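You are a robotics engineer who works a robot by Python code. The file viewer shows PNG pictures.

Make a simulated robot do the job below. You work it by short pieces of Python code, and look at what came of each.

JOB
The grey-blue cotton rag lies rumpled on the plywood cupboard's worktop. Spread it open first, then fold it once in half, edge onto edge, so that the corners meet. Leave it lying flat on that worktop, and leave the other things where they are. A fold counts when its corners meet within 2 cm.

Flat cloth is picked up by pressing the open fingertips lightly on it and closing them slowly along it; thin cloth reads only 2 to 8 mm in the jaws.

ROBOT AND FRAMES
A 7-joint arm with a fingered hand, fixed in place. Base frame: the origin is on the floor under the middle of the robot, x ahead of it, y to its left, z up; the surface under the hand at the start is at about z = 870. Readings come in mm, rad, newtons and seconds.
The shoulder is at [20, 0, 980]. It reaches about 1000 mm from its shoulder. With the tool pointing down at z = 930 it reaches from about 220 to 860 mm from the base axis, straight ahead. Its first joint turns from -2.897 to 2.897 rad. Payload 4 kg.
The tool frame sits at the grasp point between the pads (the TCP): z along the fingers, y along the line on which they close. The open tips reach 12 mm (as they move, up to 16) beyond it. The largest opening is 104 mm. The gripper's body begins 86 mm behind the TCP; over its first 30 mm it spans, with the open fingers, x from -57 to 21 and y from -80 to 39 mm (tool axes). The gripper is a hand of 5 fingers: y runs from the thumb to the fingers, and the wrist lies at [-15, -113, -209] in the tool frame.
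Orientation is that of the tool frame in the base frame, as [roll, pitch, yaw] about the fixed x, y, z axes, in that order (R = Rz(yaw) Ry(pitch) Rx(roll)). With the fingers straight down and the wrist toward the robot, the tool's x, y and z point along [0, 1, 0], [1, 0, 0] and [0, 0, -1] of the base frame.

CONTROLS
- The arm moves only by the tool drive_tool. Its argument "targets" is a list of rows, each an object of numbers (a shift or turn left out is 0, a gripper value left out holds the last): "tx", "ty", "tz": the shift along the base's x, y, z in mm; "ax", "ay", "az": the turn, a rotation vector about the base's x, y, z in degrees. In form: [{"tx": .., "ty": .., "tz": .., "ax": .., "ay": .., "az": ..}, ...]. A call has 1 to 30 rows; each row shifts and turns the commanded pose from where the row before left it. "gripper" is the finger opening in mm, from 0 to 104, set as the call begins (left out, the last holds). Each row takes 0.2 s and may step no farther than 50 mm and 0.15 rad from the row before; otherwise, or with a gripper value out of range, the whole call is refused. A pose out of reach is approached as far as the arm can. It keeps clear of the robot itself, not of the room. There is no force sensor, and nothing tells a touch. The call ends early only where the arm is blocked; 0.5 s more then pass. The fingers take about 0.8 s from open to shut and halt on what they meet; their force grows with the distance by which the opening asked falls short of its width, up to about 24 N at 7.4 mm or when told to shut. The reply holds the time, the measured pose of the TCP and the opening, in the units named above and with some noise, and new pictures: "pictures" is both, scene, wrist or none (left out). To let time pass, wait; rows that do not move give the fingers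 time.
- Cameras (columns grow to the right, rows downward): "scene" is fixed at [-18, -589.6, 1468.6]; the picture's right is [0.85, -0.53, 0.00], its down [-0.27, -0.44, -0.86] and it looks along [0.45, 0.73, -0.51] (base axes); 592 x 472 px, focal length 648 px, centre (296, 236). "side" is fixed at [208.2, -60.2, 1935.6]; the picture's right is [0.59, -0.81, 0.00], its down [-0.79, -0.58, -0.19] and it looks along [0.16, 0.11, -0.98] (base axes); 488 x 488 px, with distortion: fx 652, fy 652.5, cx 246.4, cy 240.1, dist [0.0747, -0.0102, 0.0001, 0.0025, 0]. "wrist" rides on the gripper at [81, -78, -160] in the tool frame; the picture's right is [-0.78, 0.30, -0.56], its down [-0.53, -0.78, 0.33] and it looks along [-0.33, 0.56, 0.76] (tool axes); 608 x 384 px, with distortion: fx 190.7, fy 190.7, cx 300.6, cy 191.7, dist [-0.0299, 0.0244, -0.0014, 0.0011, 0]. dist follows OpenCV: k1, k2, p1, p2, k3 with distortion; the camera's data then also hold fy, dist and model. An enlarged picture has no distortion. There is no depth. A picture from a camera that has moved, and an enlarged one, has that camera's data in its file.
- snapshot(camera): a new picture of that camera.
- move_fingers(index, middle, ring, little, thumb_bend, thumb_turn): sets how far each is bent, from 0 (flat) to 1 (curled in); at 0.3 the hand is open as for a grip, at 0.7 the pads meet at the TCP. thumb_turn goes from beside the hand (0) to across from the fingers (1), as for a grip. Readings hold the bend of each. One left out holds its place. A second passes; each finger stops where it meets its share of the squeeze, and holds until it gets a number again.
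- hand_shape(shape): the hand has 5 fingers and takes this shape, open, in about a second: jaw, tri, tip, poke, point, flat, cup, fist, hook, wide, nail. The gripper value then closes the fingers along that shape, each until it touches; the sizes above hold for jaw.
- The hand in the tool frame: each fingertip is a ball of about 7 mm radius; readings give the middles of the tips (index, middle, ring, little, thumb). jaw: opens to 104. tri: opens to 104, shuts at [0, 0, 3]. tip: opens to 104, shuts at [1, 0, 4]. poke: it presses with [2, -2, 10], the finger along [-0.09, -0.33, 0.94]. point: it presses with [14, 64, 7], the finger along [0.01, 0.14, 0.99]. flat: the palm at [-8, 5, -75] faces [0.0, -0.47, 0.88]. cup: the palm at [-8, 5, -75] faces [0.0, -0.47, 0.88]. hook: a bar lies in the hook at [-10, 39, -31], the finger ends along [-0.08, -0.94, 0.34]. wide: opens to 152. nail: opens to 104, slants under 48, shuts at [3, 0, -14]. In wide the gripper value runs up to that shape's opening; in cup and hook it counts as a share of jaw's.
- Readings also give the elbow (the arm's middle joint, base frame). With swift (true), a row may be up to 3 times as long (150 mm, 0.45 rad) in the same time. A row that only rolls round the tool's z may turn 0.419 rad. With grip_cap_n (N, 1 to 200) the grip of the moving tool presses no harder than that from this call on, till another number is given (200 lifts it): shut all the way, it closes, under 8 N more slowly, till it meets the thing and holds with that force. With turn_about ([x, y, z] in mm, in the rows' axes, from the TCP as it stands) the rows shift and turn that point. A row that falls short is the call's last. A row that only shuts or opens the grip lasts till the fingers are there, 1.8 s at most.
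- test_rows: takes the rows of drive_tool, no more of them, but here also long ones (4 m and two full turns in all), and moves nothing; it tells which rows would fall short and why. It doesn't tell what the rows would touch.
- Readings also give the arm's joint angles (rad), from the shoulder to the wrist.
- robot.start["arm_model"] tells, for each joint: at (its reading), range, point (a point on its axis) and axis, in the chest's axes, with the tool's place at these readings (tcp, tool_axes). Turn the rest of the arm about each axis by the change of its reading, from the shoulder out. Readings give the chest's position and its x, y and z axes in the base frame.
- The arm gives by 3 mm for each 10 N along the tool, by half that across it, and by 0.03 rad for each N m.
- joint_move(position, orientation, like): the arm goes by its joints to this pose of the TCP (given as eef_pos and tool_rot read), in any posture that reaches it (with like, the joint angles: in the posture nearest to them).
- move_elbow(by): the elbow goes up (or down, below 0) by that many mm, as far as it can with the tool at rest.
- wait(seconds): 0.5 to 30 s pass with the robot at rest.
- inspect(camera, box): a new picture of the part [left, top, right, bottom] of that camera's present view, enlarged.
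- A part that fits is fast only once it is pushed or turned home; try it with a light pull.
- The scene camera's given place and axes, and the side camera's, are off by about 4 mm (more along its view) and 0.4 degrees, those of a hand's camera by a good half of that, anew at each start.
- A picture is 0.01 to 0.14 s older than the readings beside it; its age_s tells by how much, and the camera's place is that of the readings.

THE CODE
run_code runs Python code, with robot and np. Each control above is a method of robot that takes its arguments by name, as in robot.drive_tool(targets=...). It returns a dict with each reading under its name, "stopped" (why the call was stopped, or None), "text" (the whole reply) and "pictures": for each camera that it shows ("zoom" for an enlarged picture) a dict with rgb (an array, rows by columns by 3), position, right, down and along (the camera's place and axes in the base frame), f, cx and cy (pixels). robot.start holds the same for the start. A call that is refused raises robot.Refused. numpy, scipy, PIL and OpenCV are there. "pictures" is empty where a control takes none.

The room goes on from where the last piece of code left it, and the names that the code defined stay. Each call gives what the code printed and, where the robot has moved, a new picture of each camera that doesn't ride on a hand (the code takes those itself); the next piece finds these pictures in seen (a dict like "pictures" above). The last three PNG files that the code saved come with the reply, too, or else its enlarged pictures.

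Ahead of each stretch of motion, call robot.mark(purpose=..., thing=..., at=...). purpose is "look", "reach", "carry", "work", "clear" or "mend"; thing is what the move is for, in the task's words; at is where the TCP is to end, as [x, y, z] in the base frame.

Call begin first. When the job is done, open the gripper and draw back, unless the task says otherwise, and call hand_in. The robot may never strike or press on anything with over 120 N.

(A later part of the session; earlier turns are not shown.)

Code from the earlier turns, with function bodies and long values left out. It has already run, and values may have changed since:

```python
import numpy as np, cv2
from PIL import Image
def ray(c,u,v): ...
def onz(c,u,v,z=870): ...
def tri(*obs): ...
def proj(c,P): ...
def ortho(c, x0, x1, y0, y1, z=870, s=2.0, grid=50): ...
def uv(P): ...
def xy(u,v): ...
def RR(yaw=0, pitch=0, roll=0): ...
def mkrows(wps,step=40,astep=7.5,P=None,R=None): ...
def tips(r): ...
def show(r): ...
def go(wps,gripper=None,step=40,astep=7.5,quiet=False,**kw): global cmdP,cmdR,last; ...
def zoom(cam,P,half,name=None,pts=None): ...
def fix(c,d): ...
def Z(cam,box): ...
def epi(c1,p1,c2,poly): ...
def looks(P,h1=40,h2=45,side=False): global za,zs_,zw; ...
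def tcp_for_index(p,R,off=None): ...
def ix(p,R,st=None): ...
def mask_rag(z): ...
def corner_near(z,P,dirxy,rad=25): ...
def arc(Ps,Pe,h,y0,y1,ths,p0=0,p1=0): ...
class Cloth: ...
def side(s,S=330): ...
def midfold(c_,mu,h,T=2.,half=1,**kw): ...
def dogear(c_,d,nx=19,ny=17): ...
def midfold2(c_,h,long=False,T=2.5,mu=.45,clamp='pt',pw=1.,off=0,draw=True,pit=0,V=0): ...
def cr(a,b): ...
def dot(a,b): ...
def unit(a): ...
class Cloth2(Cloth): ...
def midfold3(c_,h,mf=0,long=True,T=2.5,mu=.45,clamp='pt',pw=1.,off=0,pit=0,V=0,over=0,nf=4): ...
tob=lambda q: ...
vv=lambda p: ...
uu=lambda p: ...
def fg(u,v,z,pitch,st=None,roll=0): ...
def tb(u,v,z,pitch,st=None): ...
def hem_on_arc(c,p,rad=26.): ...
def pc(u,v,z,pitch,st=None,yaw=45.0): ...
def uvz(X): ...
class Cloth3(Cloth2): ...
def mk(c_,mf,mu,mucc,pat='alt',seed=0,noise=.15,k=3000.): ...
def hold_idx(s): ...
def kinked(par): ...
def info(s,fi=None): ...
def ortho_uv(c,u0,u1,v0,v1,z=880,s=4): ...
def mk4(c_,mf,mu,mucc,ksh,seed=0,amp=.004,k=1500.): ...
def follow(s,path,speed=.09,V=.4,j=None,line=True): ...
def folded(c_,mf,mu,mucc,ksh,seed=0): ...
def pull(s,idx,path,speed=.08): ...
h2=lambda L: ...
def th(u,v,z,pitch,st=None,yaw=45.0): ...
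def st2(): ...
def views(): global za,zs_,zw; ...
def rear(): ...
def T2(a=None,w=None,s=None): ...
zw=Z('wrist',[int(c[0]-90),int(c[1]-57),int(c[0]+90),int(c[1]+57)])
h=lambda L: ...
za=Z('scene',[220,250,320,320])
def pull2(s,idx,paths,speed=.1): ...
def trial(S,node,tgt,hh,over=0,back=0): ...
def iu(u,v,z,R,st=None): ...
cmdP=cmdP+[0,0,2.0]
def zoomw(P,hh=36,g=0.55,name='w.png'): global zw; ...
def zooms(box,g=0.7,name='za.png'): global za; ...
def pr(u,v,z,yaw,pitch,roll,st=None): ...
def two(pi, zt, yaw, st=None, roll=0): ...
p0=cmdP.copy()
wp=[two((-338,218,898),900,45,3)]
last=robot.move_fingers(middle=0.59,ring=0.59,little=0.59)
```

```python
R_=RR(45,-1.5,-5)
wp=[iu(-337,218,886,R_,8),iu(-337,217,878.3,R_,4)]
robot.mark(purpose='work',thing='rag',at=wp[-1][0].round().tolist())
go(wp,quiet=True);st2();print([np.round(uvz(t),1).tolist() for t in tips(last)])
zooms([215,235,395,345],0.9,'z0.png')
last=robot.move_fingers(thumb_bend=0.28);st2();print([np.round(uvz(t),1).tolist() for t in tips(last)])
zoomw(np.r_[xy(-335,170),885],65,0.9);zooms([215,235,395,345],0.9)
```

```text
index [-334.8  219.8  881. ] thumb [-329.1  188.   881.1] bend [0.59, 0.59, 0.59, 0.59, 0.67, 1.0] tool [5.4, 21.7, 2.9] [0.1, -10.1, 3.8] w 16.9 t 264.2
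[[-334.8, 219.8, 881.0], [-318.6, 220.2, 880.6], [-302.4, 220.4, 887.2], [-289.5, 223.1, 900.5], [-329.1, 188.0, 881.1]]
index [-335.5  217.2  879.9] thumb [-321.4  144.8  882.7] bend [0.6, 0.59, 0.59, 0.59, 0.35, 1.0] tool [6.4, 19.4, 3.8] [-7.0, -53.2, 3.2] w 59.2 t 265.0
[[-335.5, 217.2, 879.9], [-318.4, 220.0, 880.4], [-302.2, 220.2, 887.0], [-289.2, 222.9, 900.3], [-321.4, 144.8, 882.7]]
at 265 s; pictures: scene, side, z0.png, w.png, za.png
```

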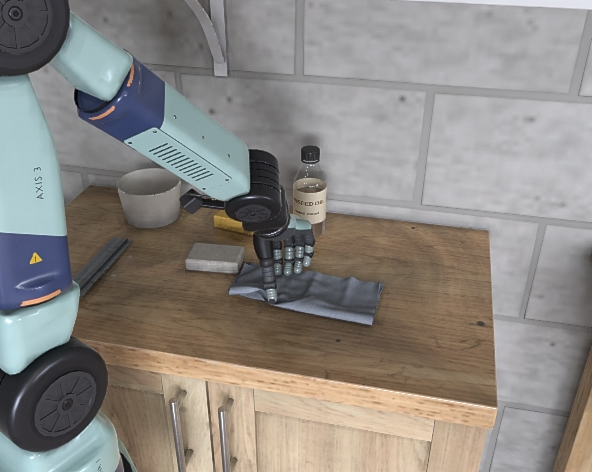

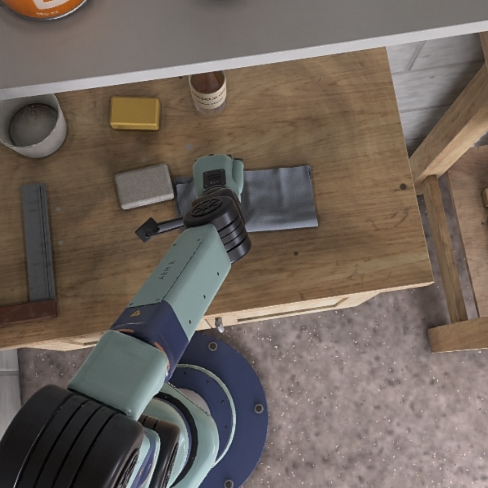

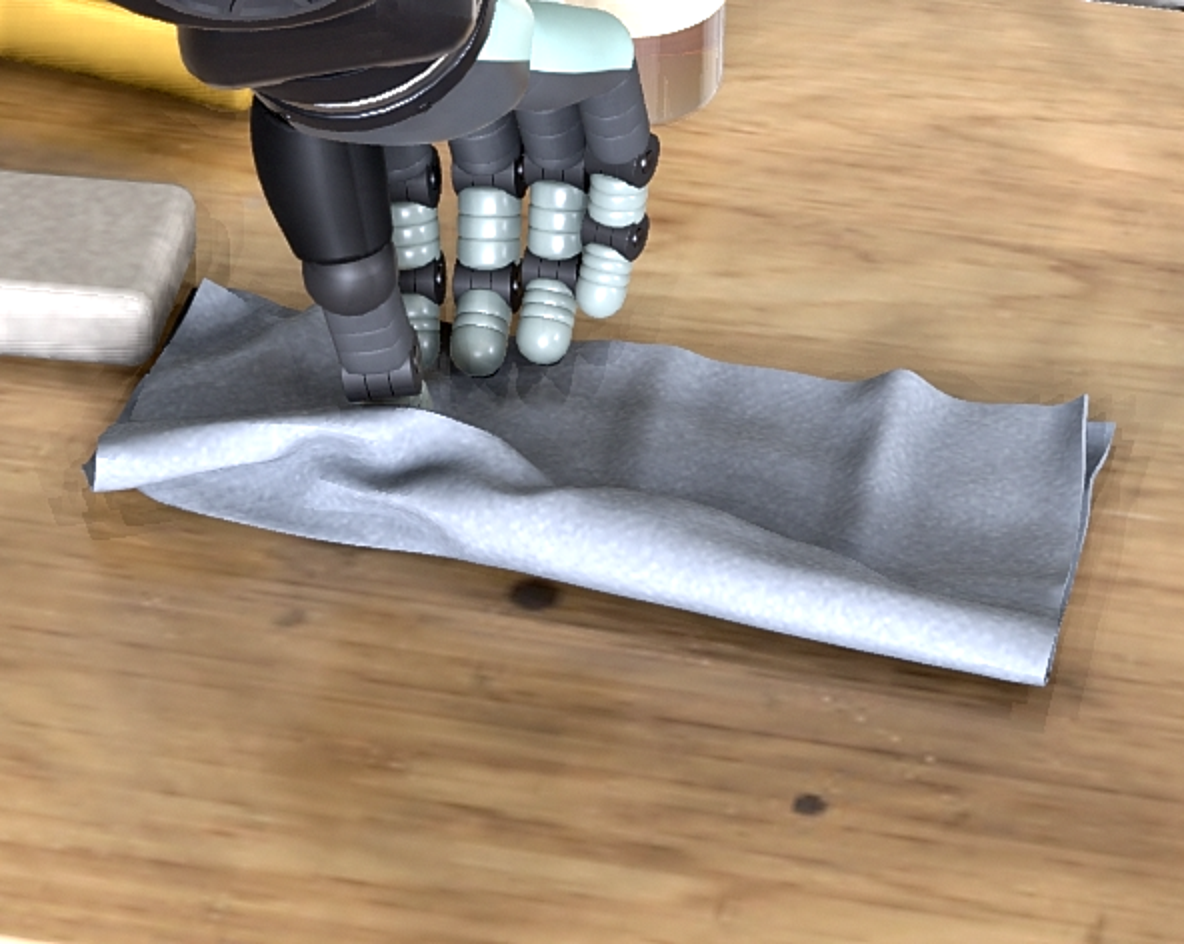

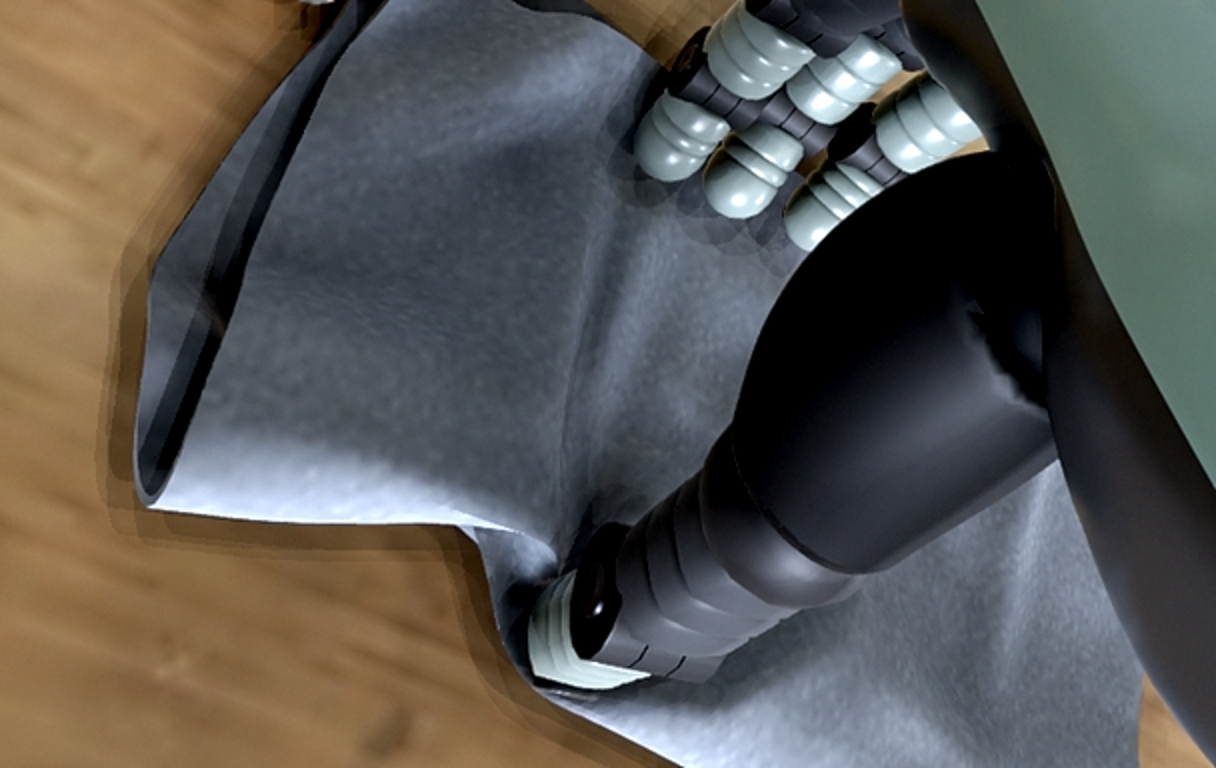

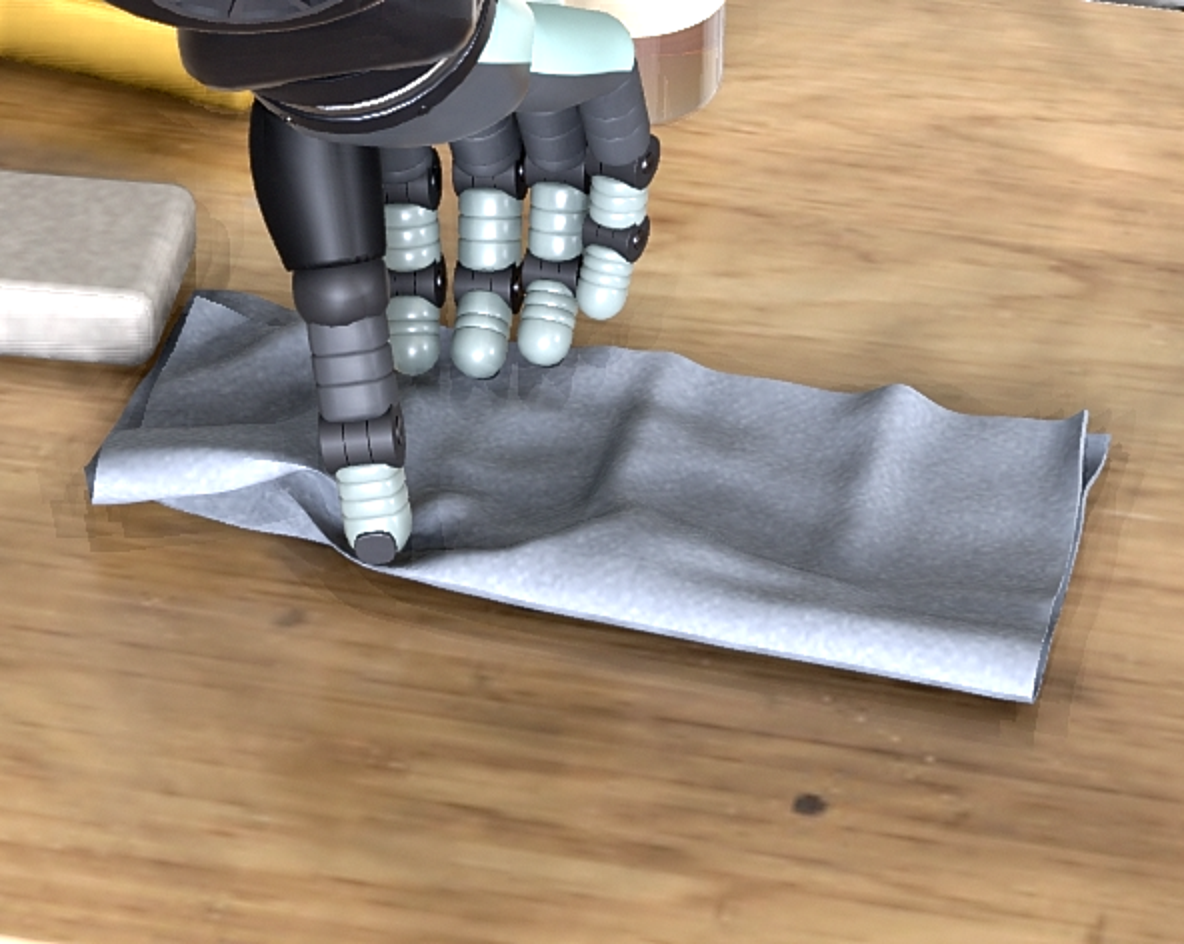

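```python
for p in [(160,502),(230,525),(320,542),(380,568),(480,598),(600,622),(800,660),(1033,700)]: print(p,np.round(uvz(onz(za,p[0]/2,p[1]/2,874)),1))
for p in [(600,347),(760,380),(830,392),(1000,418),(1108,436)]: print('hem',p,np.round(uvz(onz(za,p[0]/2,p[1]/2,877)),1))
print('L',T2((93,502),(148,507)),'kink',T2((290,487),(470,530)))
zoomw(np.r_[xy(-335,150),880],32,0.8);zooms([235,275,305,325],0.9)
```

```text
(160, 502) [-379.   149.9  874. ]
(230, 525) [-360.1  145.2  874. ]
(320, 542) [-337.8  143.8  874. ]
(380, 568) [-321.4  137.5  874. ]
(480, 598) [-296.1  132.   874. ]
(600, 622) [-267.4  129.9  874. ]
(800, 660) [-220.6  127.2  874. ]
(1033, 700) [-167.8  125.5  874. ]
hem (600, 347) [-291.8  234.6  877. ]
hem (760, 380) [-250.4  229.9  877. ]
hem (830, 392) [-232.7  228.9  877. ]
hem (1000, 418) [-190.7  227.9  877. ]
hem (1108, 436) [-164.3  226.6  877. ]
L (array([-388.2,  129.6,  886.7]), [0.2, 0.2]) kink (array([-346.6,  143.8,  886.7]), [2.2, 2.2])
at 265 s; pictures: w.png, za.png
```

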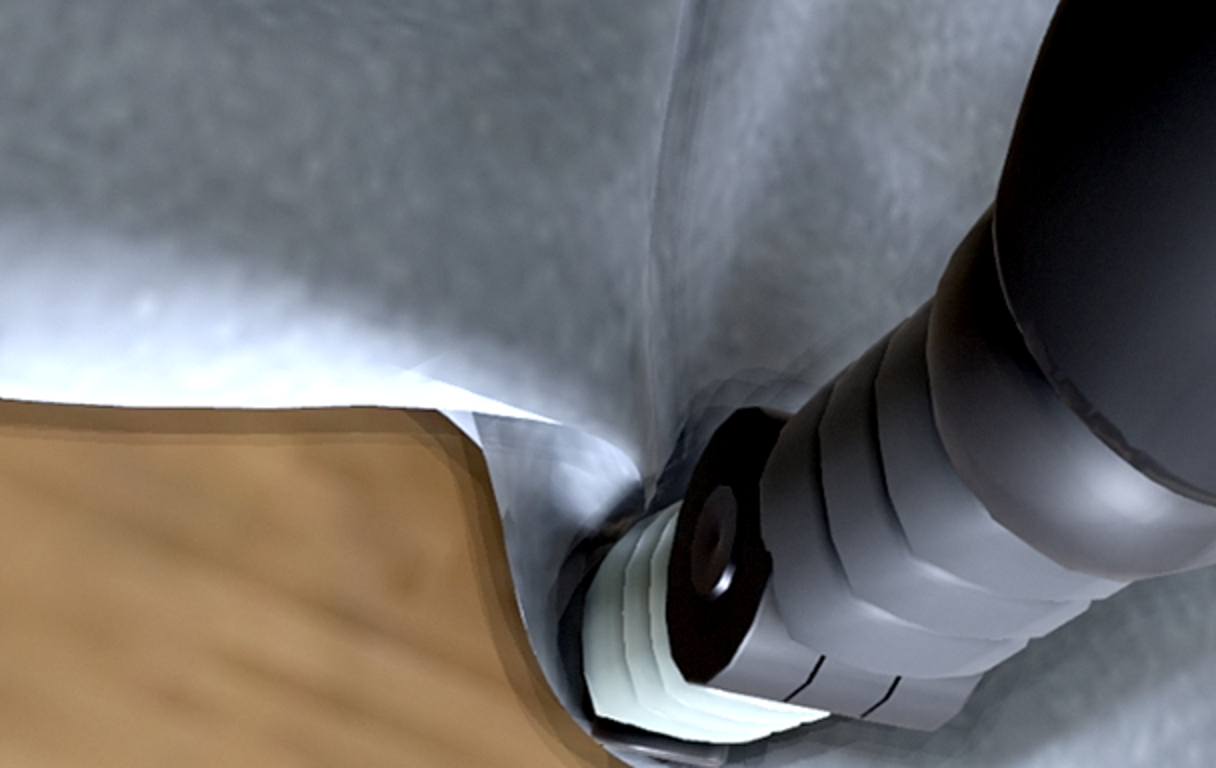

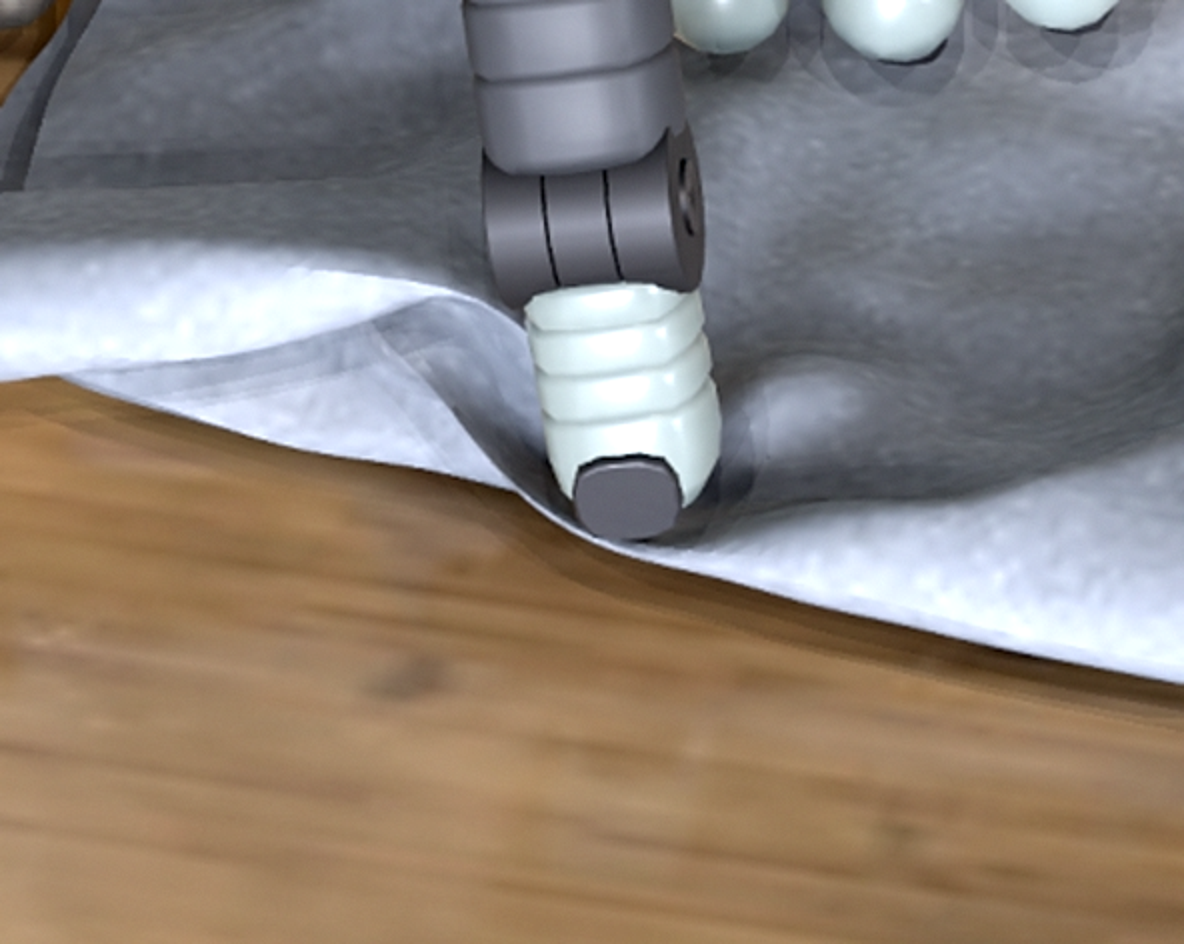

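```python
wp=[iu(-337,217,878.8,RR(45,-6,-5),4),iu(-337,216,890,RR(45,-8,-4),6),pr(-335,180,922,60,-3,0,14),pr(-330,160,925,100,2,0,14)]
robot.mark(purpose='mend',thing='rag',at=wp[-1][0].round().tolist())
go(wp,quiet=True);st2()
zoomw(np.r_[xy(-320,170),885],70,0.9);zooms([215,245,395,345],0.9)
```

```text
index [-351.4  167.1  924.5] thumb [-276.2  132.2  924.8] bend [0.59, 0.59, 0.59, 0.59, 0.35, 1.0] tool [6.5, 21.4, 3.9] [-7.1, -60.3, 0.3] w 67.0 t 268.6
at 269 s; pictures: scene, side, w.png, za.png
```

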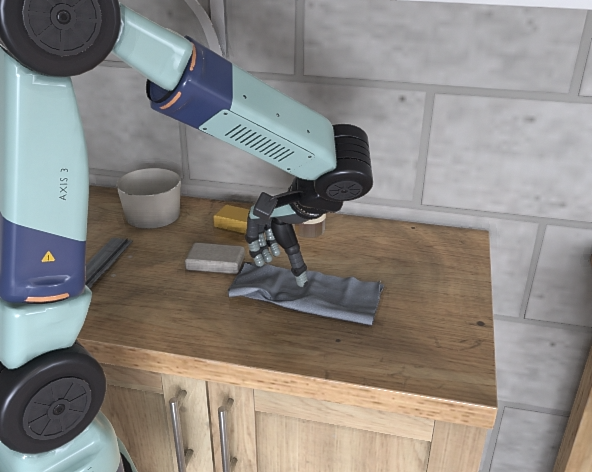

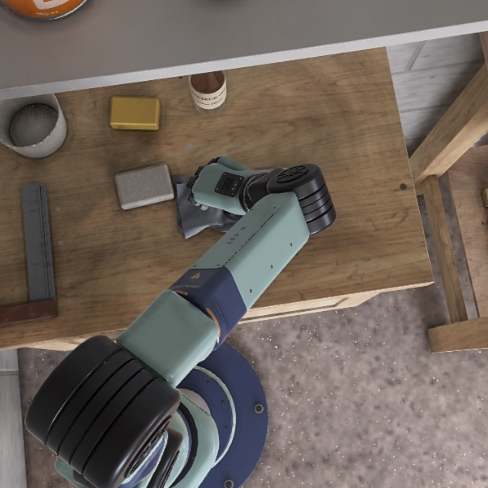

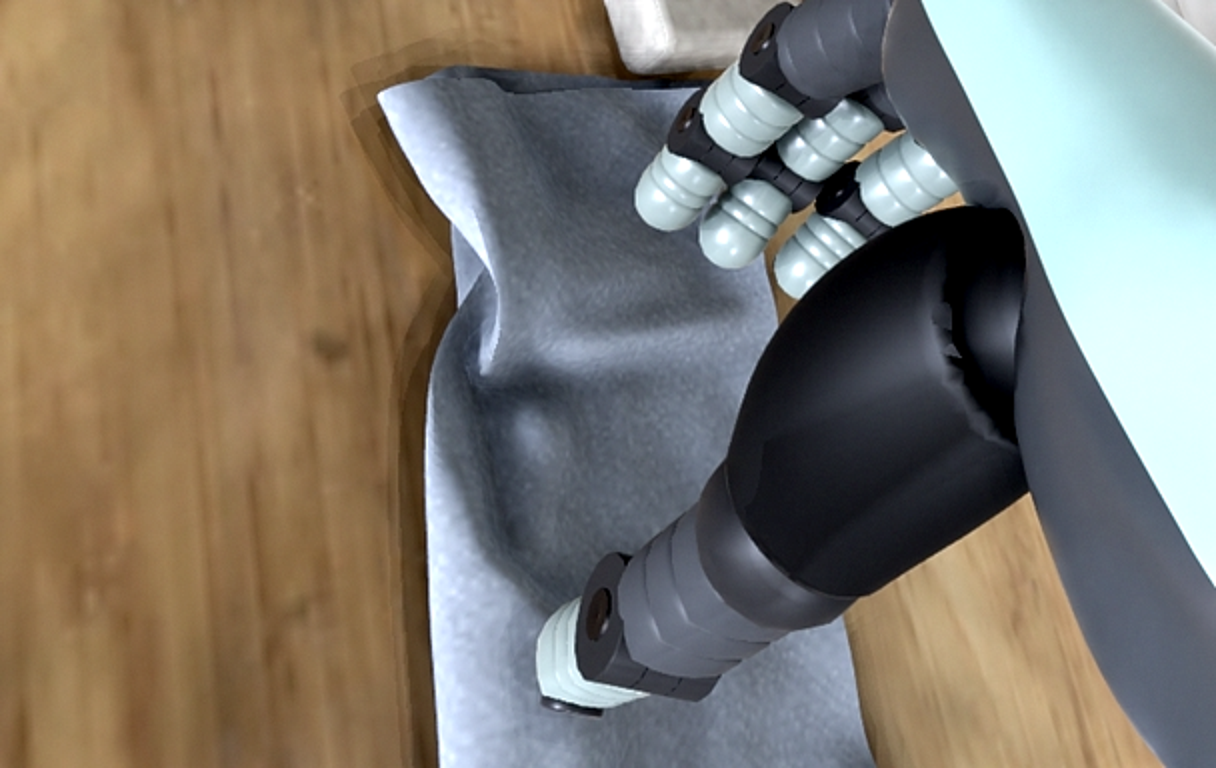

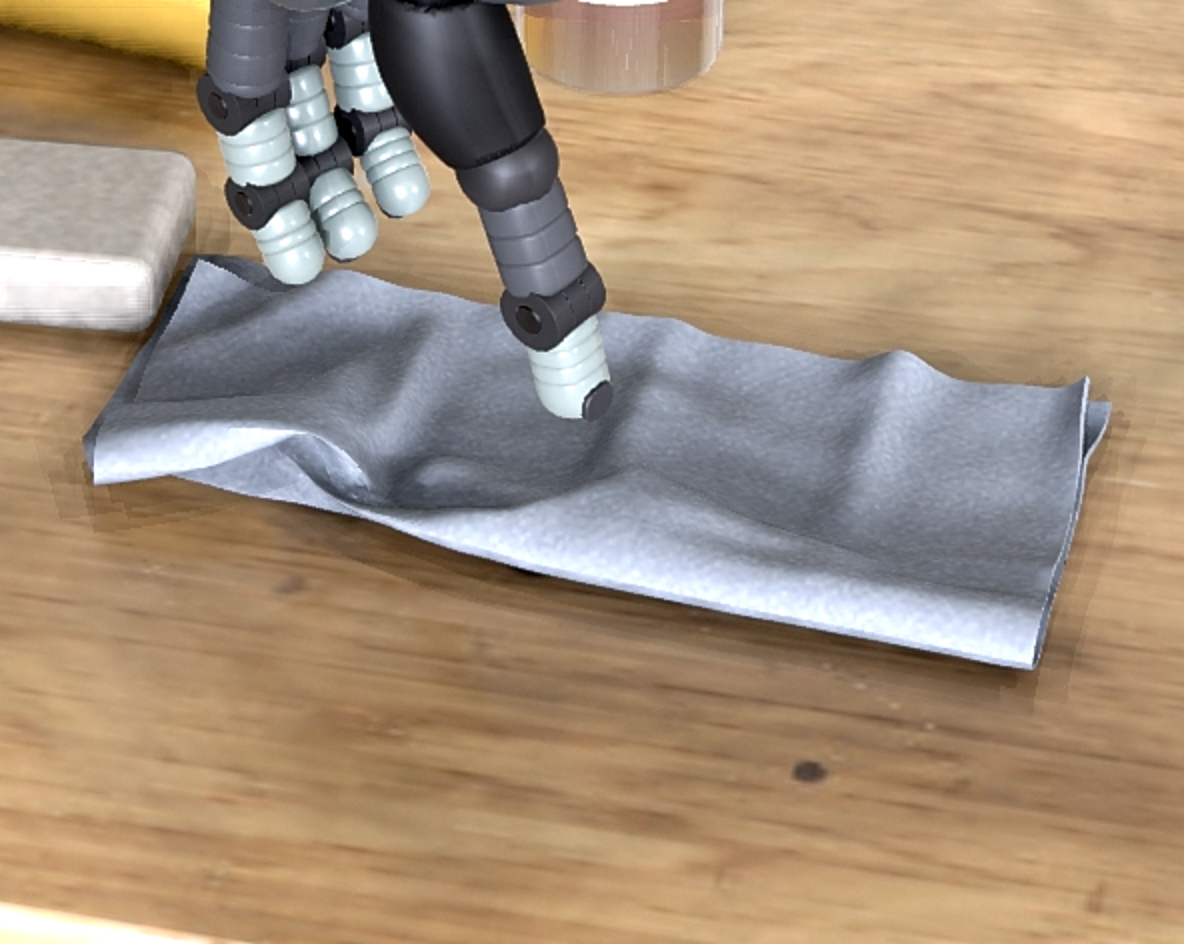

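```python
print('kinktop',T2((303,433),(492,275)),'L',T2((94,484),(378,95)))
print(last['fingertips'])
wp=[two((-373,141,912),912,134,15),two((-374,140,888),888,134,8),two((-374,140,879.2),879.0,134,4.5)]
print([np.round(uvz(wp[-1][0]+wp[-1][1]@np.array(f)),1).tolist() for f in last['fingertips']])
robot.mark(purpose='work',thing='rag',at=wp[-1][0].round().tolist())
go(wp,quiet=True);st2();print([np.round(uvz(t),1).tolist() for t in tips(last)])
zoomw(np.r_[xy(-330,160),880],60,0.9);zooms([215,255,395,345],0.9)
```

```text
kinktop (array([-341.7,  139.4,  898.3]), [1.8, 1.8]) L (array([-386.6,  126. ,  885.4]), [0.1, 0.1])
[[6.5, 21.4, 3.9], [-10.7, 22.0, 4.7], [-27.4, 21.9, -0.5], [-41.5, 24.2, -12.6], [-7.1, -60.3, 0.3]]
[[-374.0, 140.0, 879.2], [-374.5, 157.2, 878.4], [-374.1, 173.9, 883.6], [-375.7, 188.0, 895.8], [-292.1, 153.1, 879.0]]
index [-372.9  140.7  879.4] thumb [-291.   153.5  879.2] bend [0.59, 0.59, 0.59, 0.59, 0.35, 1.0] tool [6.5, 21.4, 3.9] [-7.1, -60.3, 0.3] w 67.0 t 271.2
[[-372.9, 140.7, 879.4], [-372.9, 158.1, 879.6], [-372.9, 174.6, 883.9], [-374.5, 188.6, 896.2], [-291.0, 153.5, 879.2]]
at 271 s; pictures: scene, side, w.png, za.png
```

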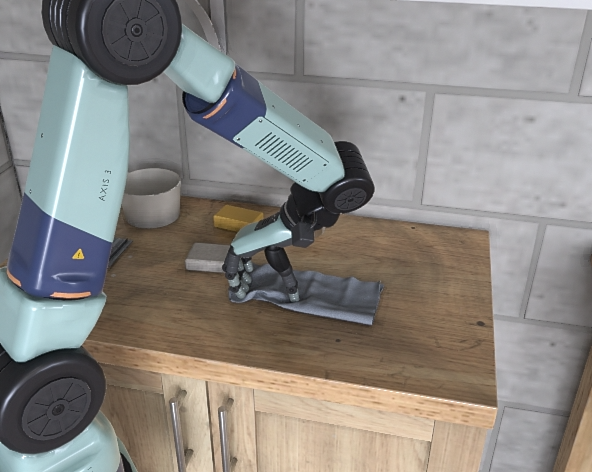

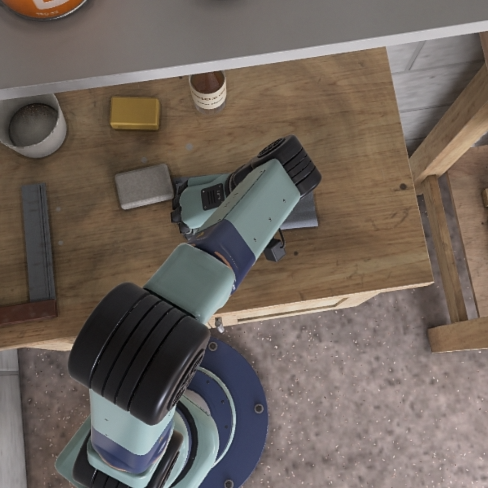

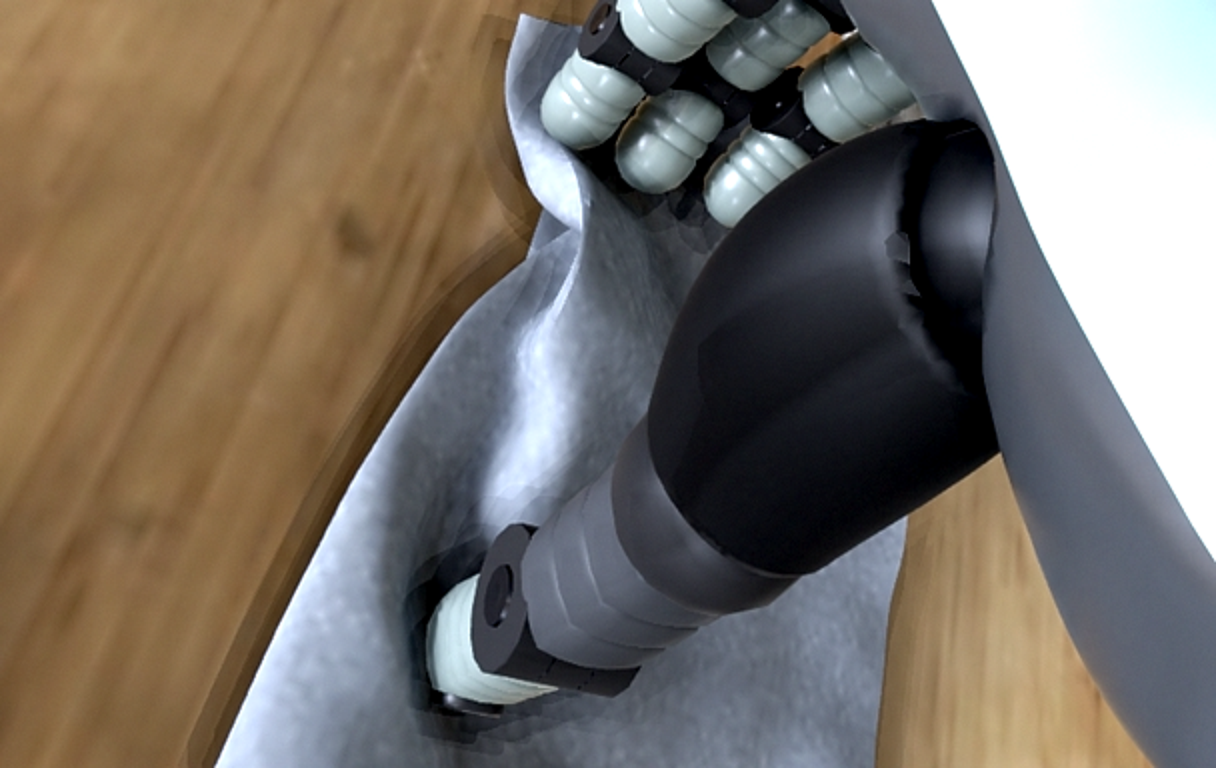

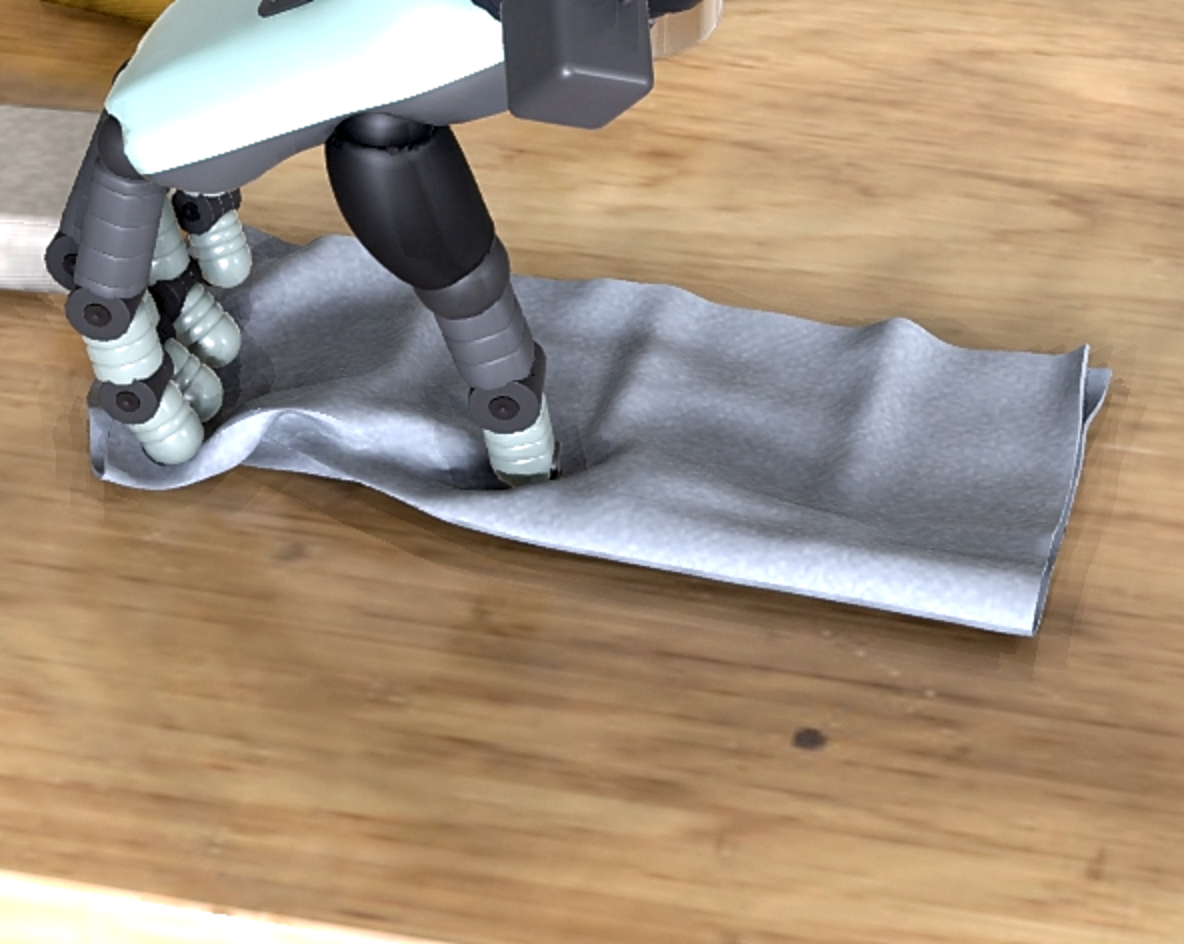

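```python
go([(cmdP+[0,0,-1.0],None)],quiet=True)
last=robot.move_fingers(index=0.47,middle=0.48,ring=0.49);st2();print([np.round(uvz(t),1).tolist() for t in tips(last)])
zoomw(np.r_[xy(-330,160),880],60,0.9);zooms([210,255,395,345],0.9)
```

```text
index [-386.1  141.1  878.1] thumb [-290.9  154.   878.5] bend [0.49, 0.49, 0.49, 0.59, 0.35, 1.0] tool [6.8, 34.7, 4.9] [-7.1, -60.3, 0.3] w 80.5 t 272.4
[[-386.1, 141.1, 878.1], [-385.8, 158.9, 879.1], [-384.9, 176.2, 883.4], [-374.3, 189.2, 895.4], [-290.9, 154.0, 878.5]]
at 272 s; pictures: scene, side, w.png, za.png
```

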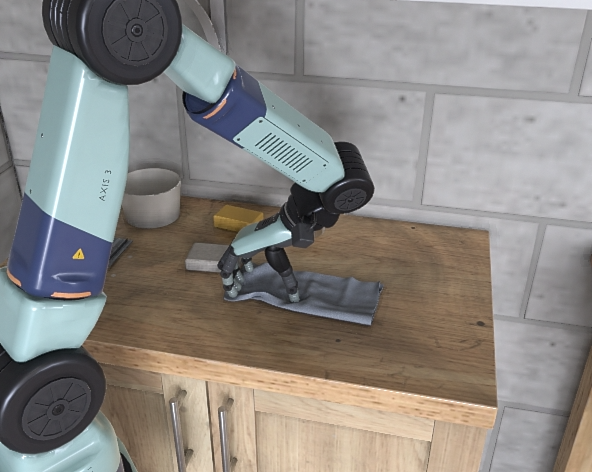

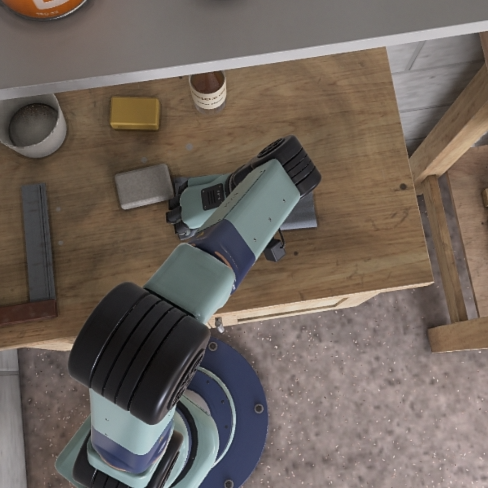

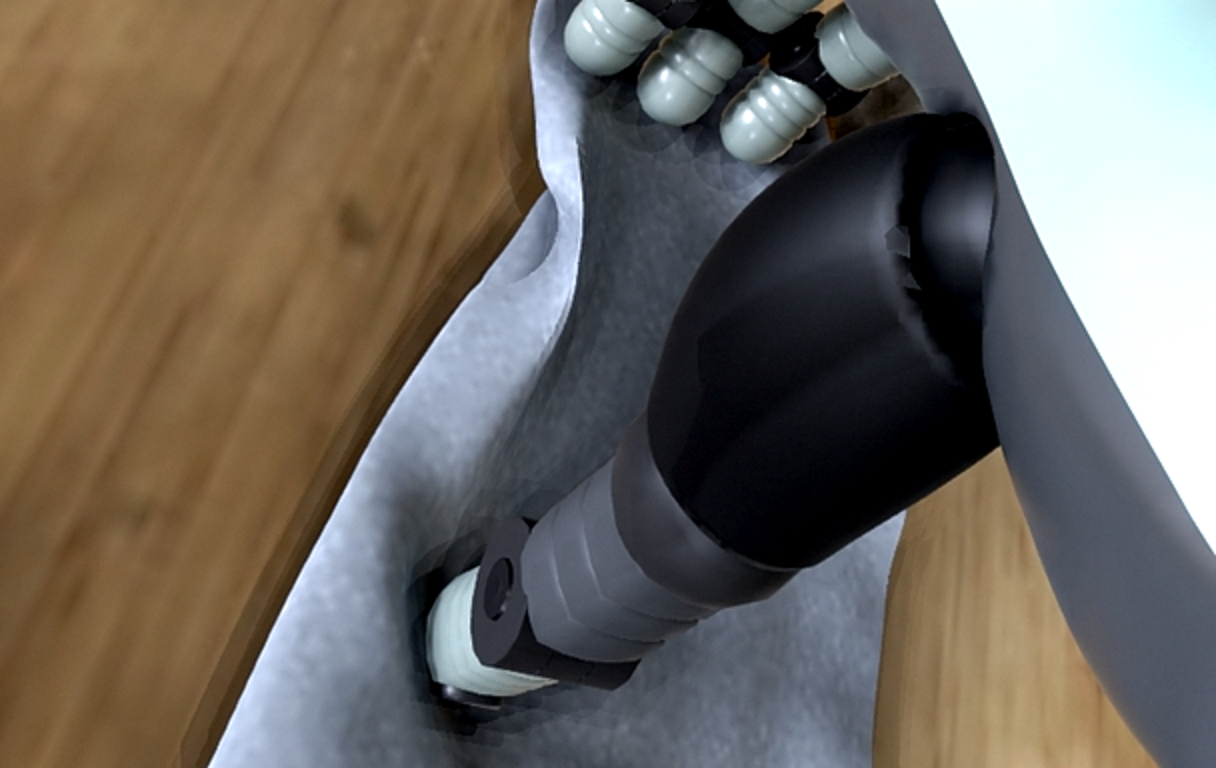

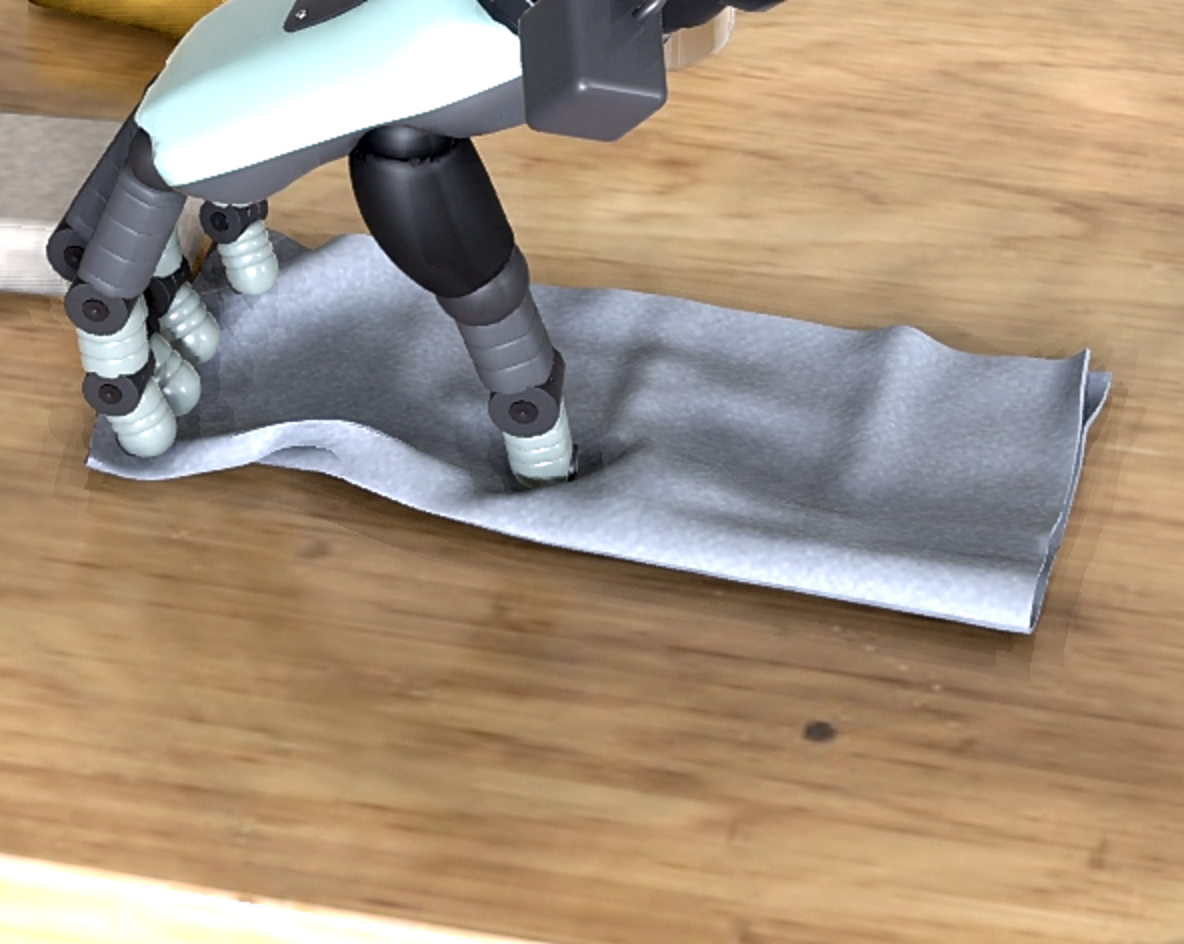

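```python
p0=cmdP.copy()
wp=[(p0+[0,0,10],None,6),(p0+[0,0,28],None,12),two((-362,140,915),917,90,15),two((-360,140,915),920,47,15)]
robot.mark(purpose='reach',thing='rag',at=wp[-1][0].round().tolist())
go(wp,quiet=True);st2()
zoomw(np.r_[xy(-330,170),880],70,0.9);zooms([210,245,395,345],0.9)
zs_=Z('side',[165,145,335,255]);Image.fromarray((255*(zs_['rgb']/255.)**0.7).astype(np.uint8)).resize((976,976),Image.BICUBIC).save('zb.png')
```

```text
index [-357.2  142.5  914.7] thumb [-339.6   47.1  918.8] bend [0.47, 0.48, 0.49, 0.59, 0.35, 1.0] tool [6.2, 35.8, 4.4] [-7.1, -60.3, 0.3] w 82.2 t 276.2
at 276 s; pictures: scene, side, w.png, za.png, zb.png
```

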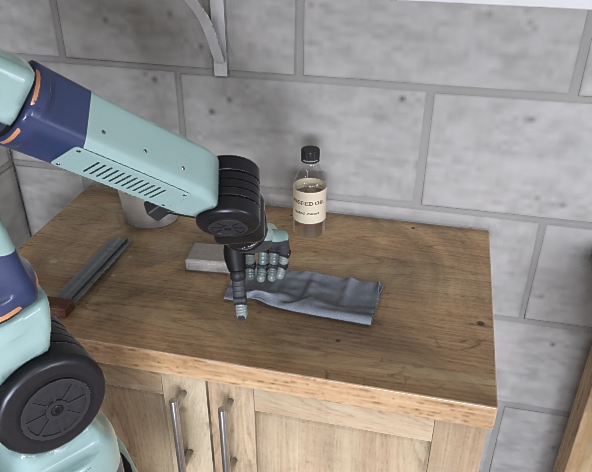

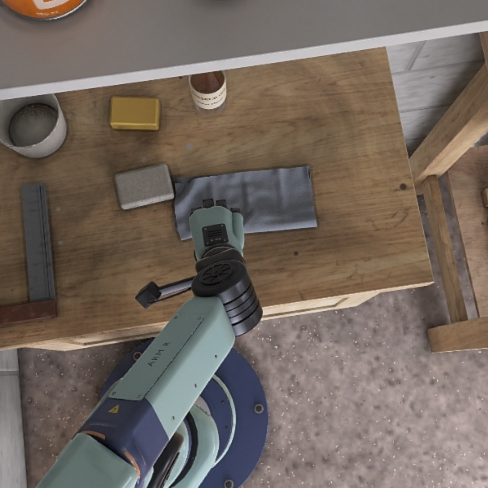

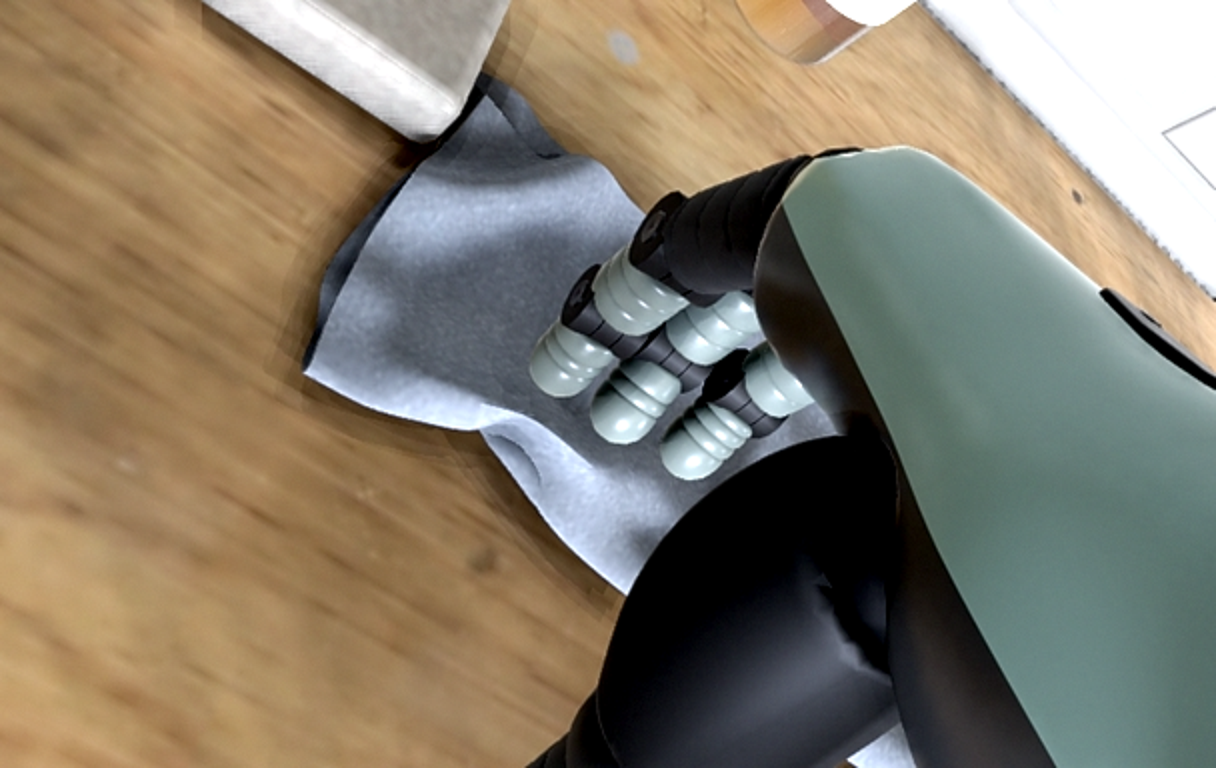

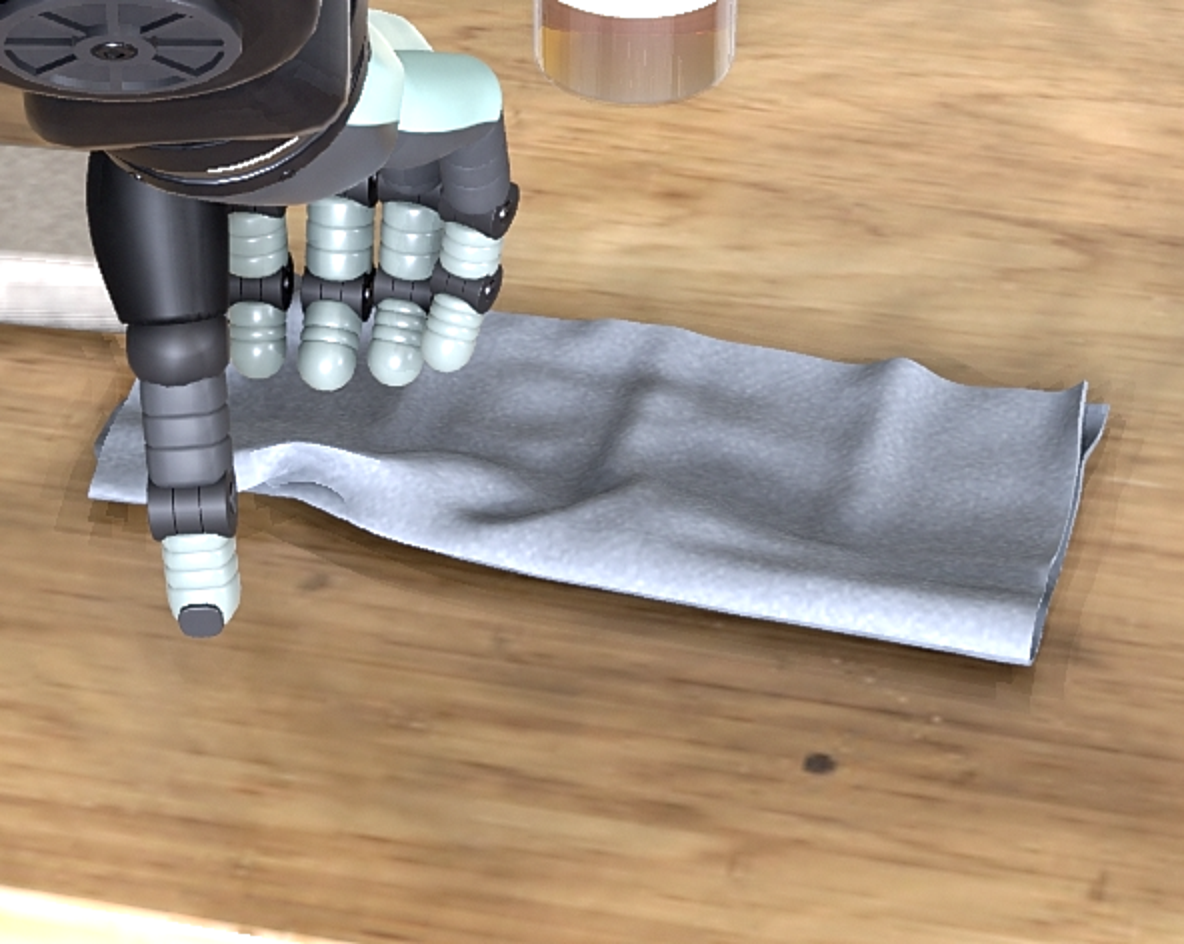

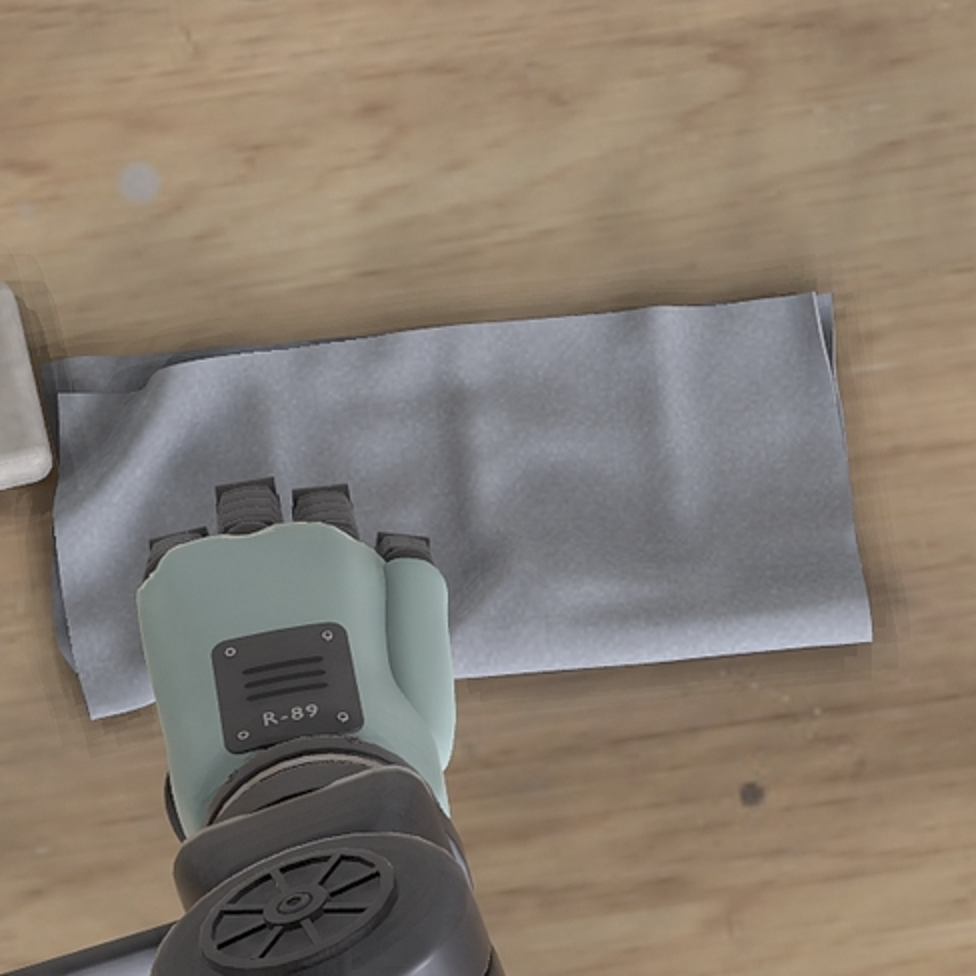

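```python
print('C',T2(None,(487,96),(59,393)),'D',T2(None,(481,71),(43,360)))
print('B',T2((1085,381),None,(815,293)),'A',T2((1109,406),None,(831,294)))
print('L',T2((88,497),(304,372),(91,719)),'R',T2((1031,665),None,(872,641)))
hs=h([(240,455),(265,446),(295,442),(330,447),(380,457),(430,452)])
for p in h([(470,402),(500,407),(530,420),(560,443),(595,470)]):
    X,e=epi(zw,p,za,hs);print(p,np.round(uvz(X),1),e)
hw=h([(540,155),(575,154),(600,162),(620,188),(645,212)])
for p in h([(143,390),(155,372),(190,360),(240,353)]):
    X,e=epi(zs_,p,zw,hw);print('hem',p,np.round(uvz(X),1),e)
print('bump',T2((643,479),None,(510,580)),T2((900,358),None,(660,306)))
print([np.round(uvz(t),1).tolist() for t in tips(last)])
```

```text
C (array([-393. ,  230.8,  871. ]), [0.1, 0.1]) D (array([-396.9,  243.6,  864.3]), [0.2, 0.2])
B (array([-170.1,  224.5,  884.8]), [0.7, 0.7]) A (array([-164.1,  225.9,  877.3]), [0.4, 0.4])
L (array([-396.5,  129.9,  876.1]), [1.0, 1.6, 1.7]) R (array([-168.9,  121.4,  876.1]), [0.1, 0.1])
(235.0, 201.0) [-363.1  140.3  886.6] [1.3, 1.3]
(250.0, 203.5) [-358.5  140.3  890. ] [0.0, 0.0]
(265.0, 210.0) [-351.8  140.3  892.9] [0.0, 0.0]
(280.0, 221.5) [-344.3  138.1  895.8] [0.0, 0.0]
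(297.5, 235.0) [-334.   137.5  896. ] [0.0, 0.0]
hem (71.5, 195.0) [-368.   226.5  876.2] [0.0, 0.0]
hem (77.5, 186.0) [-363.9  232.2  874. ] [0.0, 0.0]
hem (95.0, 180.0) [-353.3  234.1  874.8] [0.0, 0.0]
hem (120.0, 176.5) [-338.4  235.2  871.1] [0.0, 0.0]
bump (array([-268.3,  152.3,  888.5]), [2.2, 2.2]) (array([-216. ,  227.8,  882. ]), [1.4, 1.4])
[[-357.2, 142.5, 914.7], [-340.4, 143.1, 915.6], [-322.6, 142.4, 919.4], [-309.0, 133.1, 931.8], [-339.6, 47.1, 918.8]]
at 276 s; pictures: none, as the robot has not moved
```

```python
def mid(u,v,z,R,st=None):
    P=np.r_[xy(u,v),z]-R@np.array(last['fingertips'][1]);return (P,R,st) if st else (P,R)
R_=RR(45,-1,6)
wp=[mid(-348,144,903,R_,8),mid(-348,137,889,R_,5),mid(-348,134,879,R_,4)]
print([np.round(uvz(wp[-1][0]+wp[-1][1]@np.array(f)),1).tolist() for f in last['fingertips']])
robot.mark(purpose='work',thing='rag',at=wp[-1][0].round().tolist())
go(wp,quiet=True);print([np.round(uvz(t),1).tolist() for t in tips(last)])
zoomw(np.r_[xy(-335,165),880],60,0.9);zooms([210,245,395,345],0.9)
```

```text
[[-364.8, 134.0, 880.0], [-348.0, 134.0, 879.0], [-330.0, 132.7, 881.0], [-315.5, 123.2, 892.1], [-350.1, 38.1, 884.3]]
[[-363.3, 136.5, 879.3], [-346.8, 134.9, 877.8], [-328.8, 133.7, 879.8], [-314.2, 124.2, 890.9], [-348.5, 39.1, 882.6]]
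at 279 s; pictures: scene, side, w.png, za.png
```

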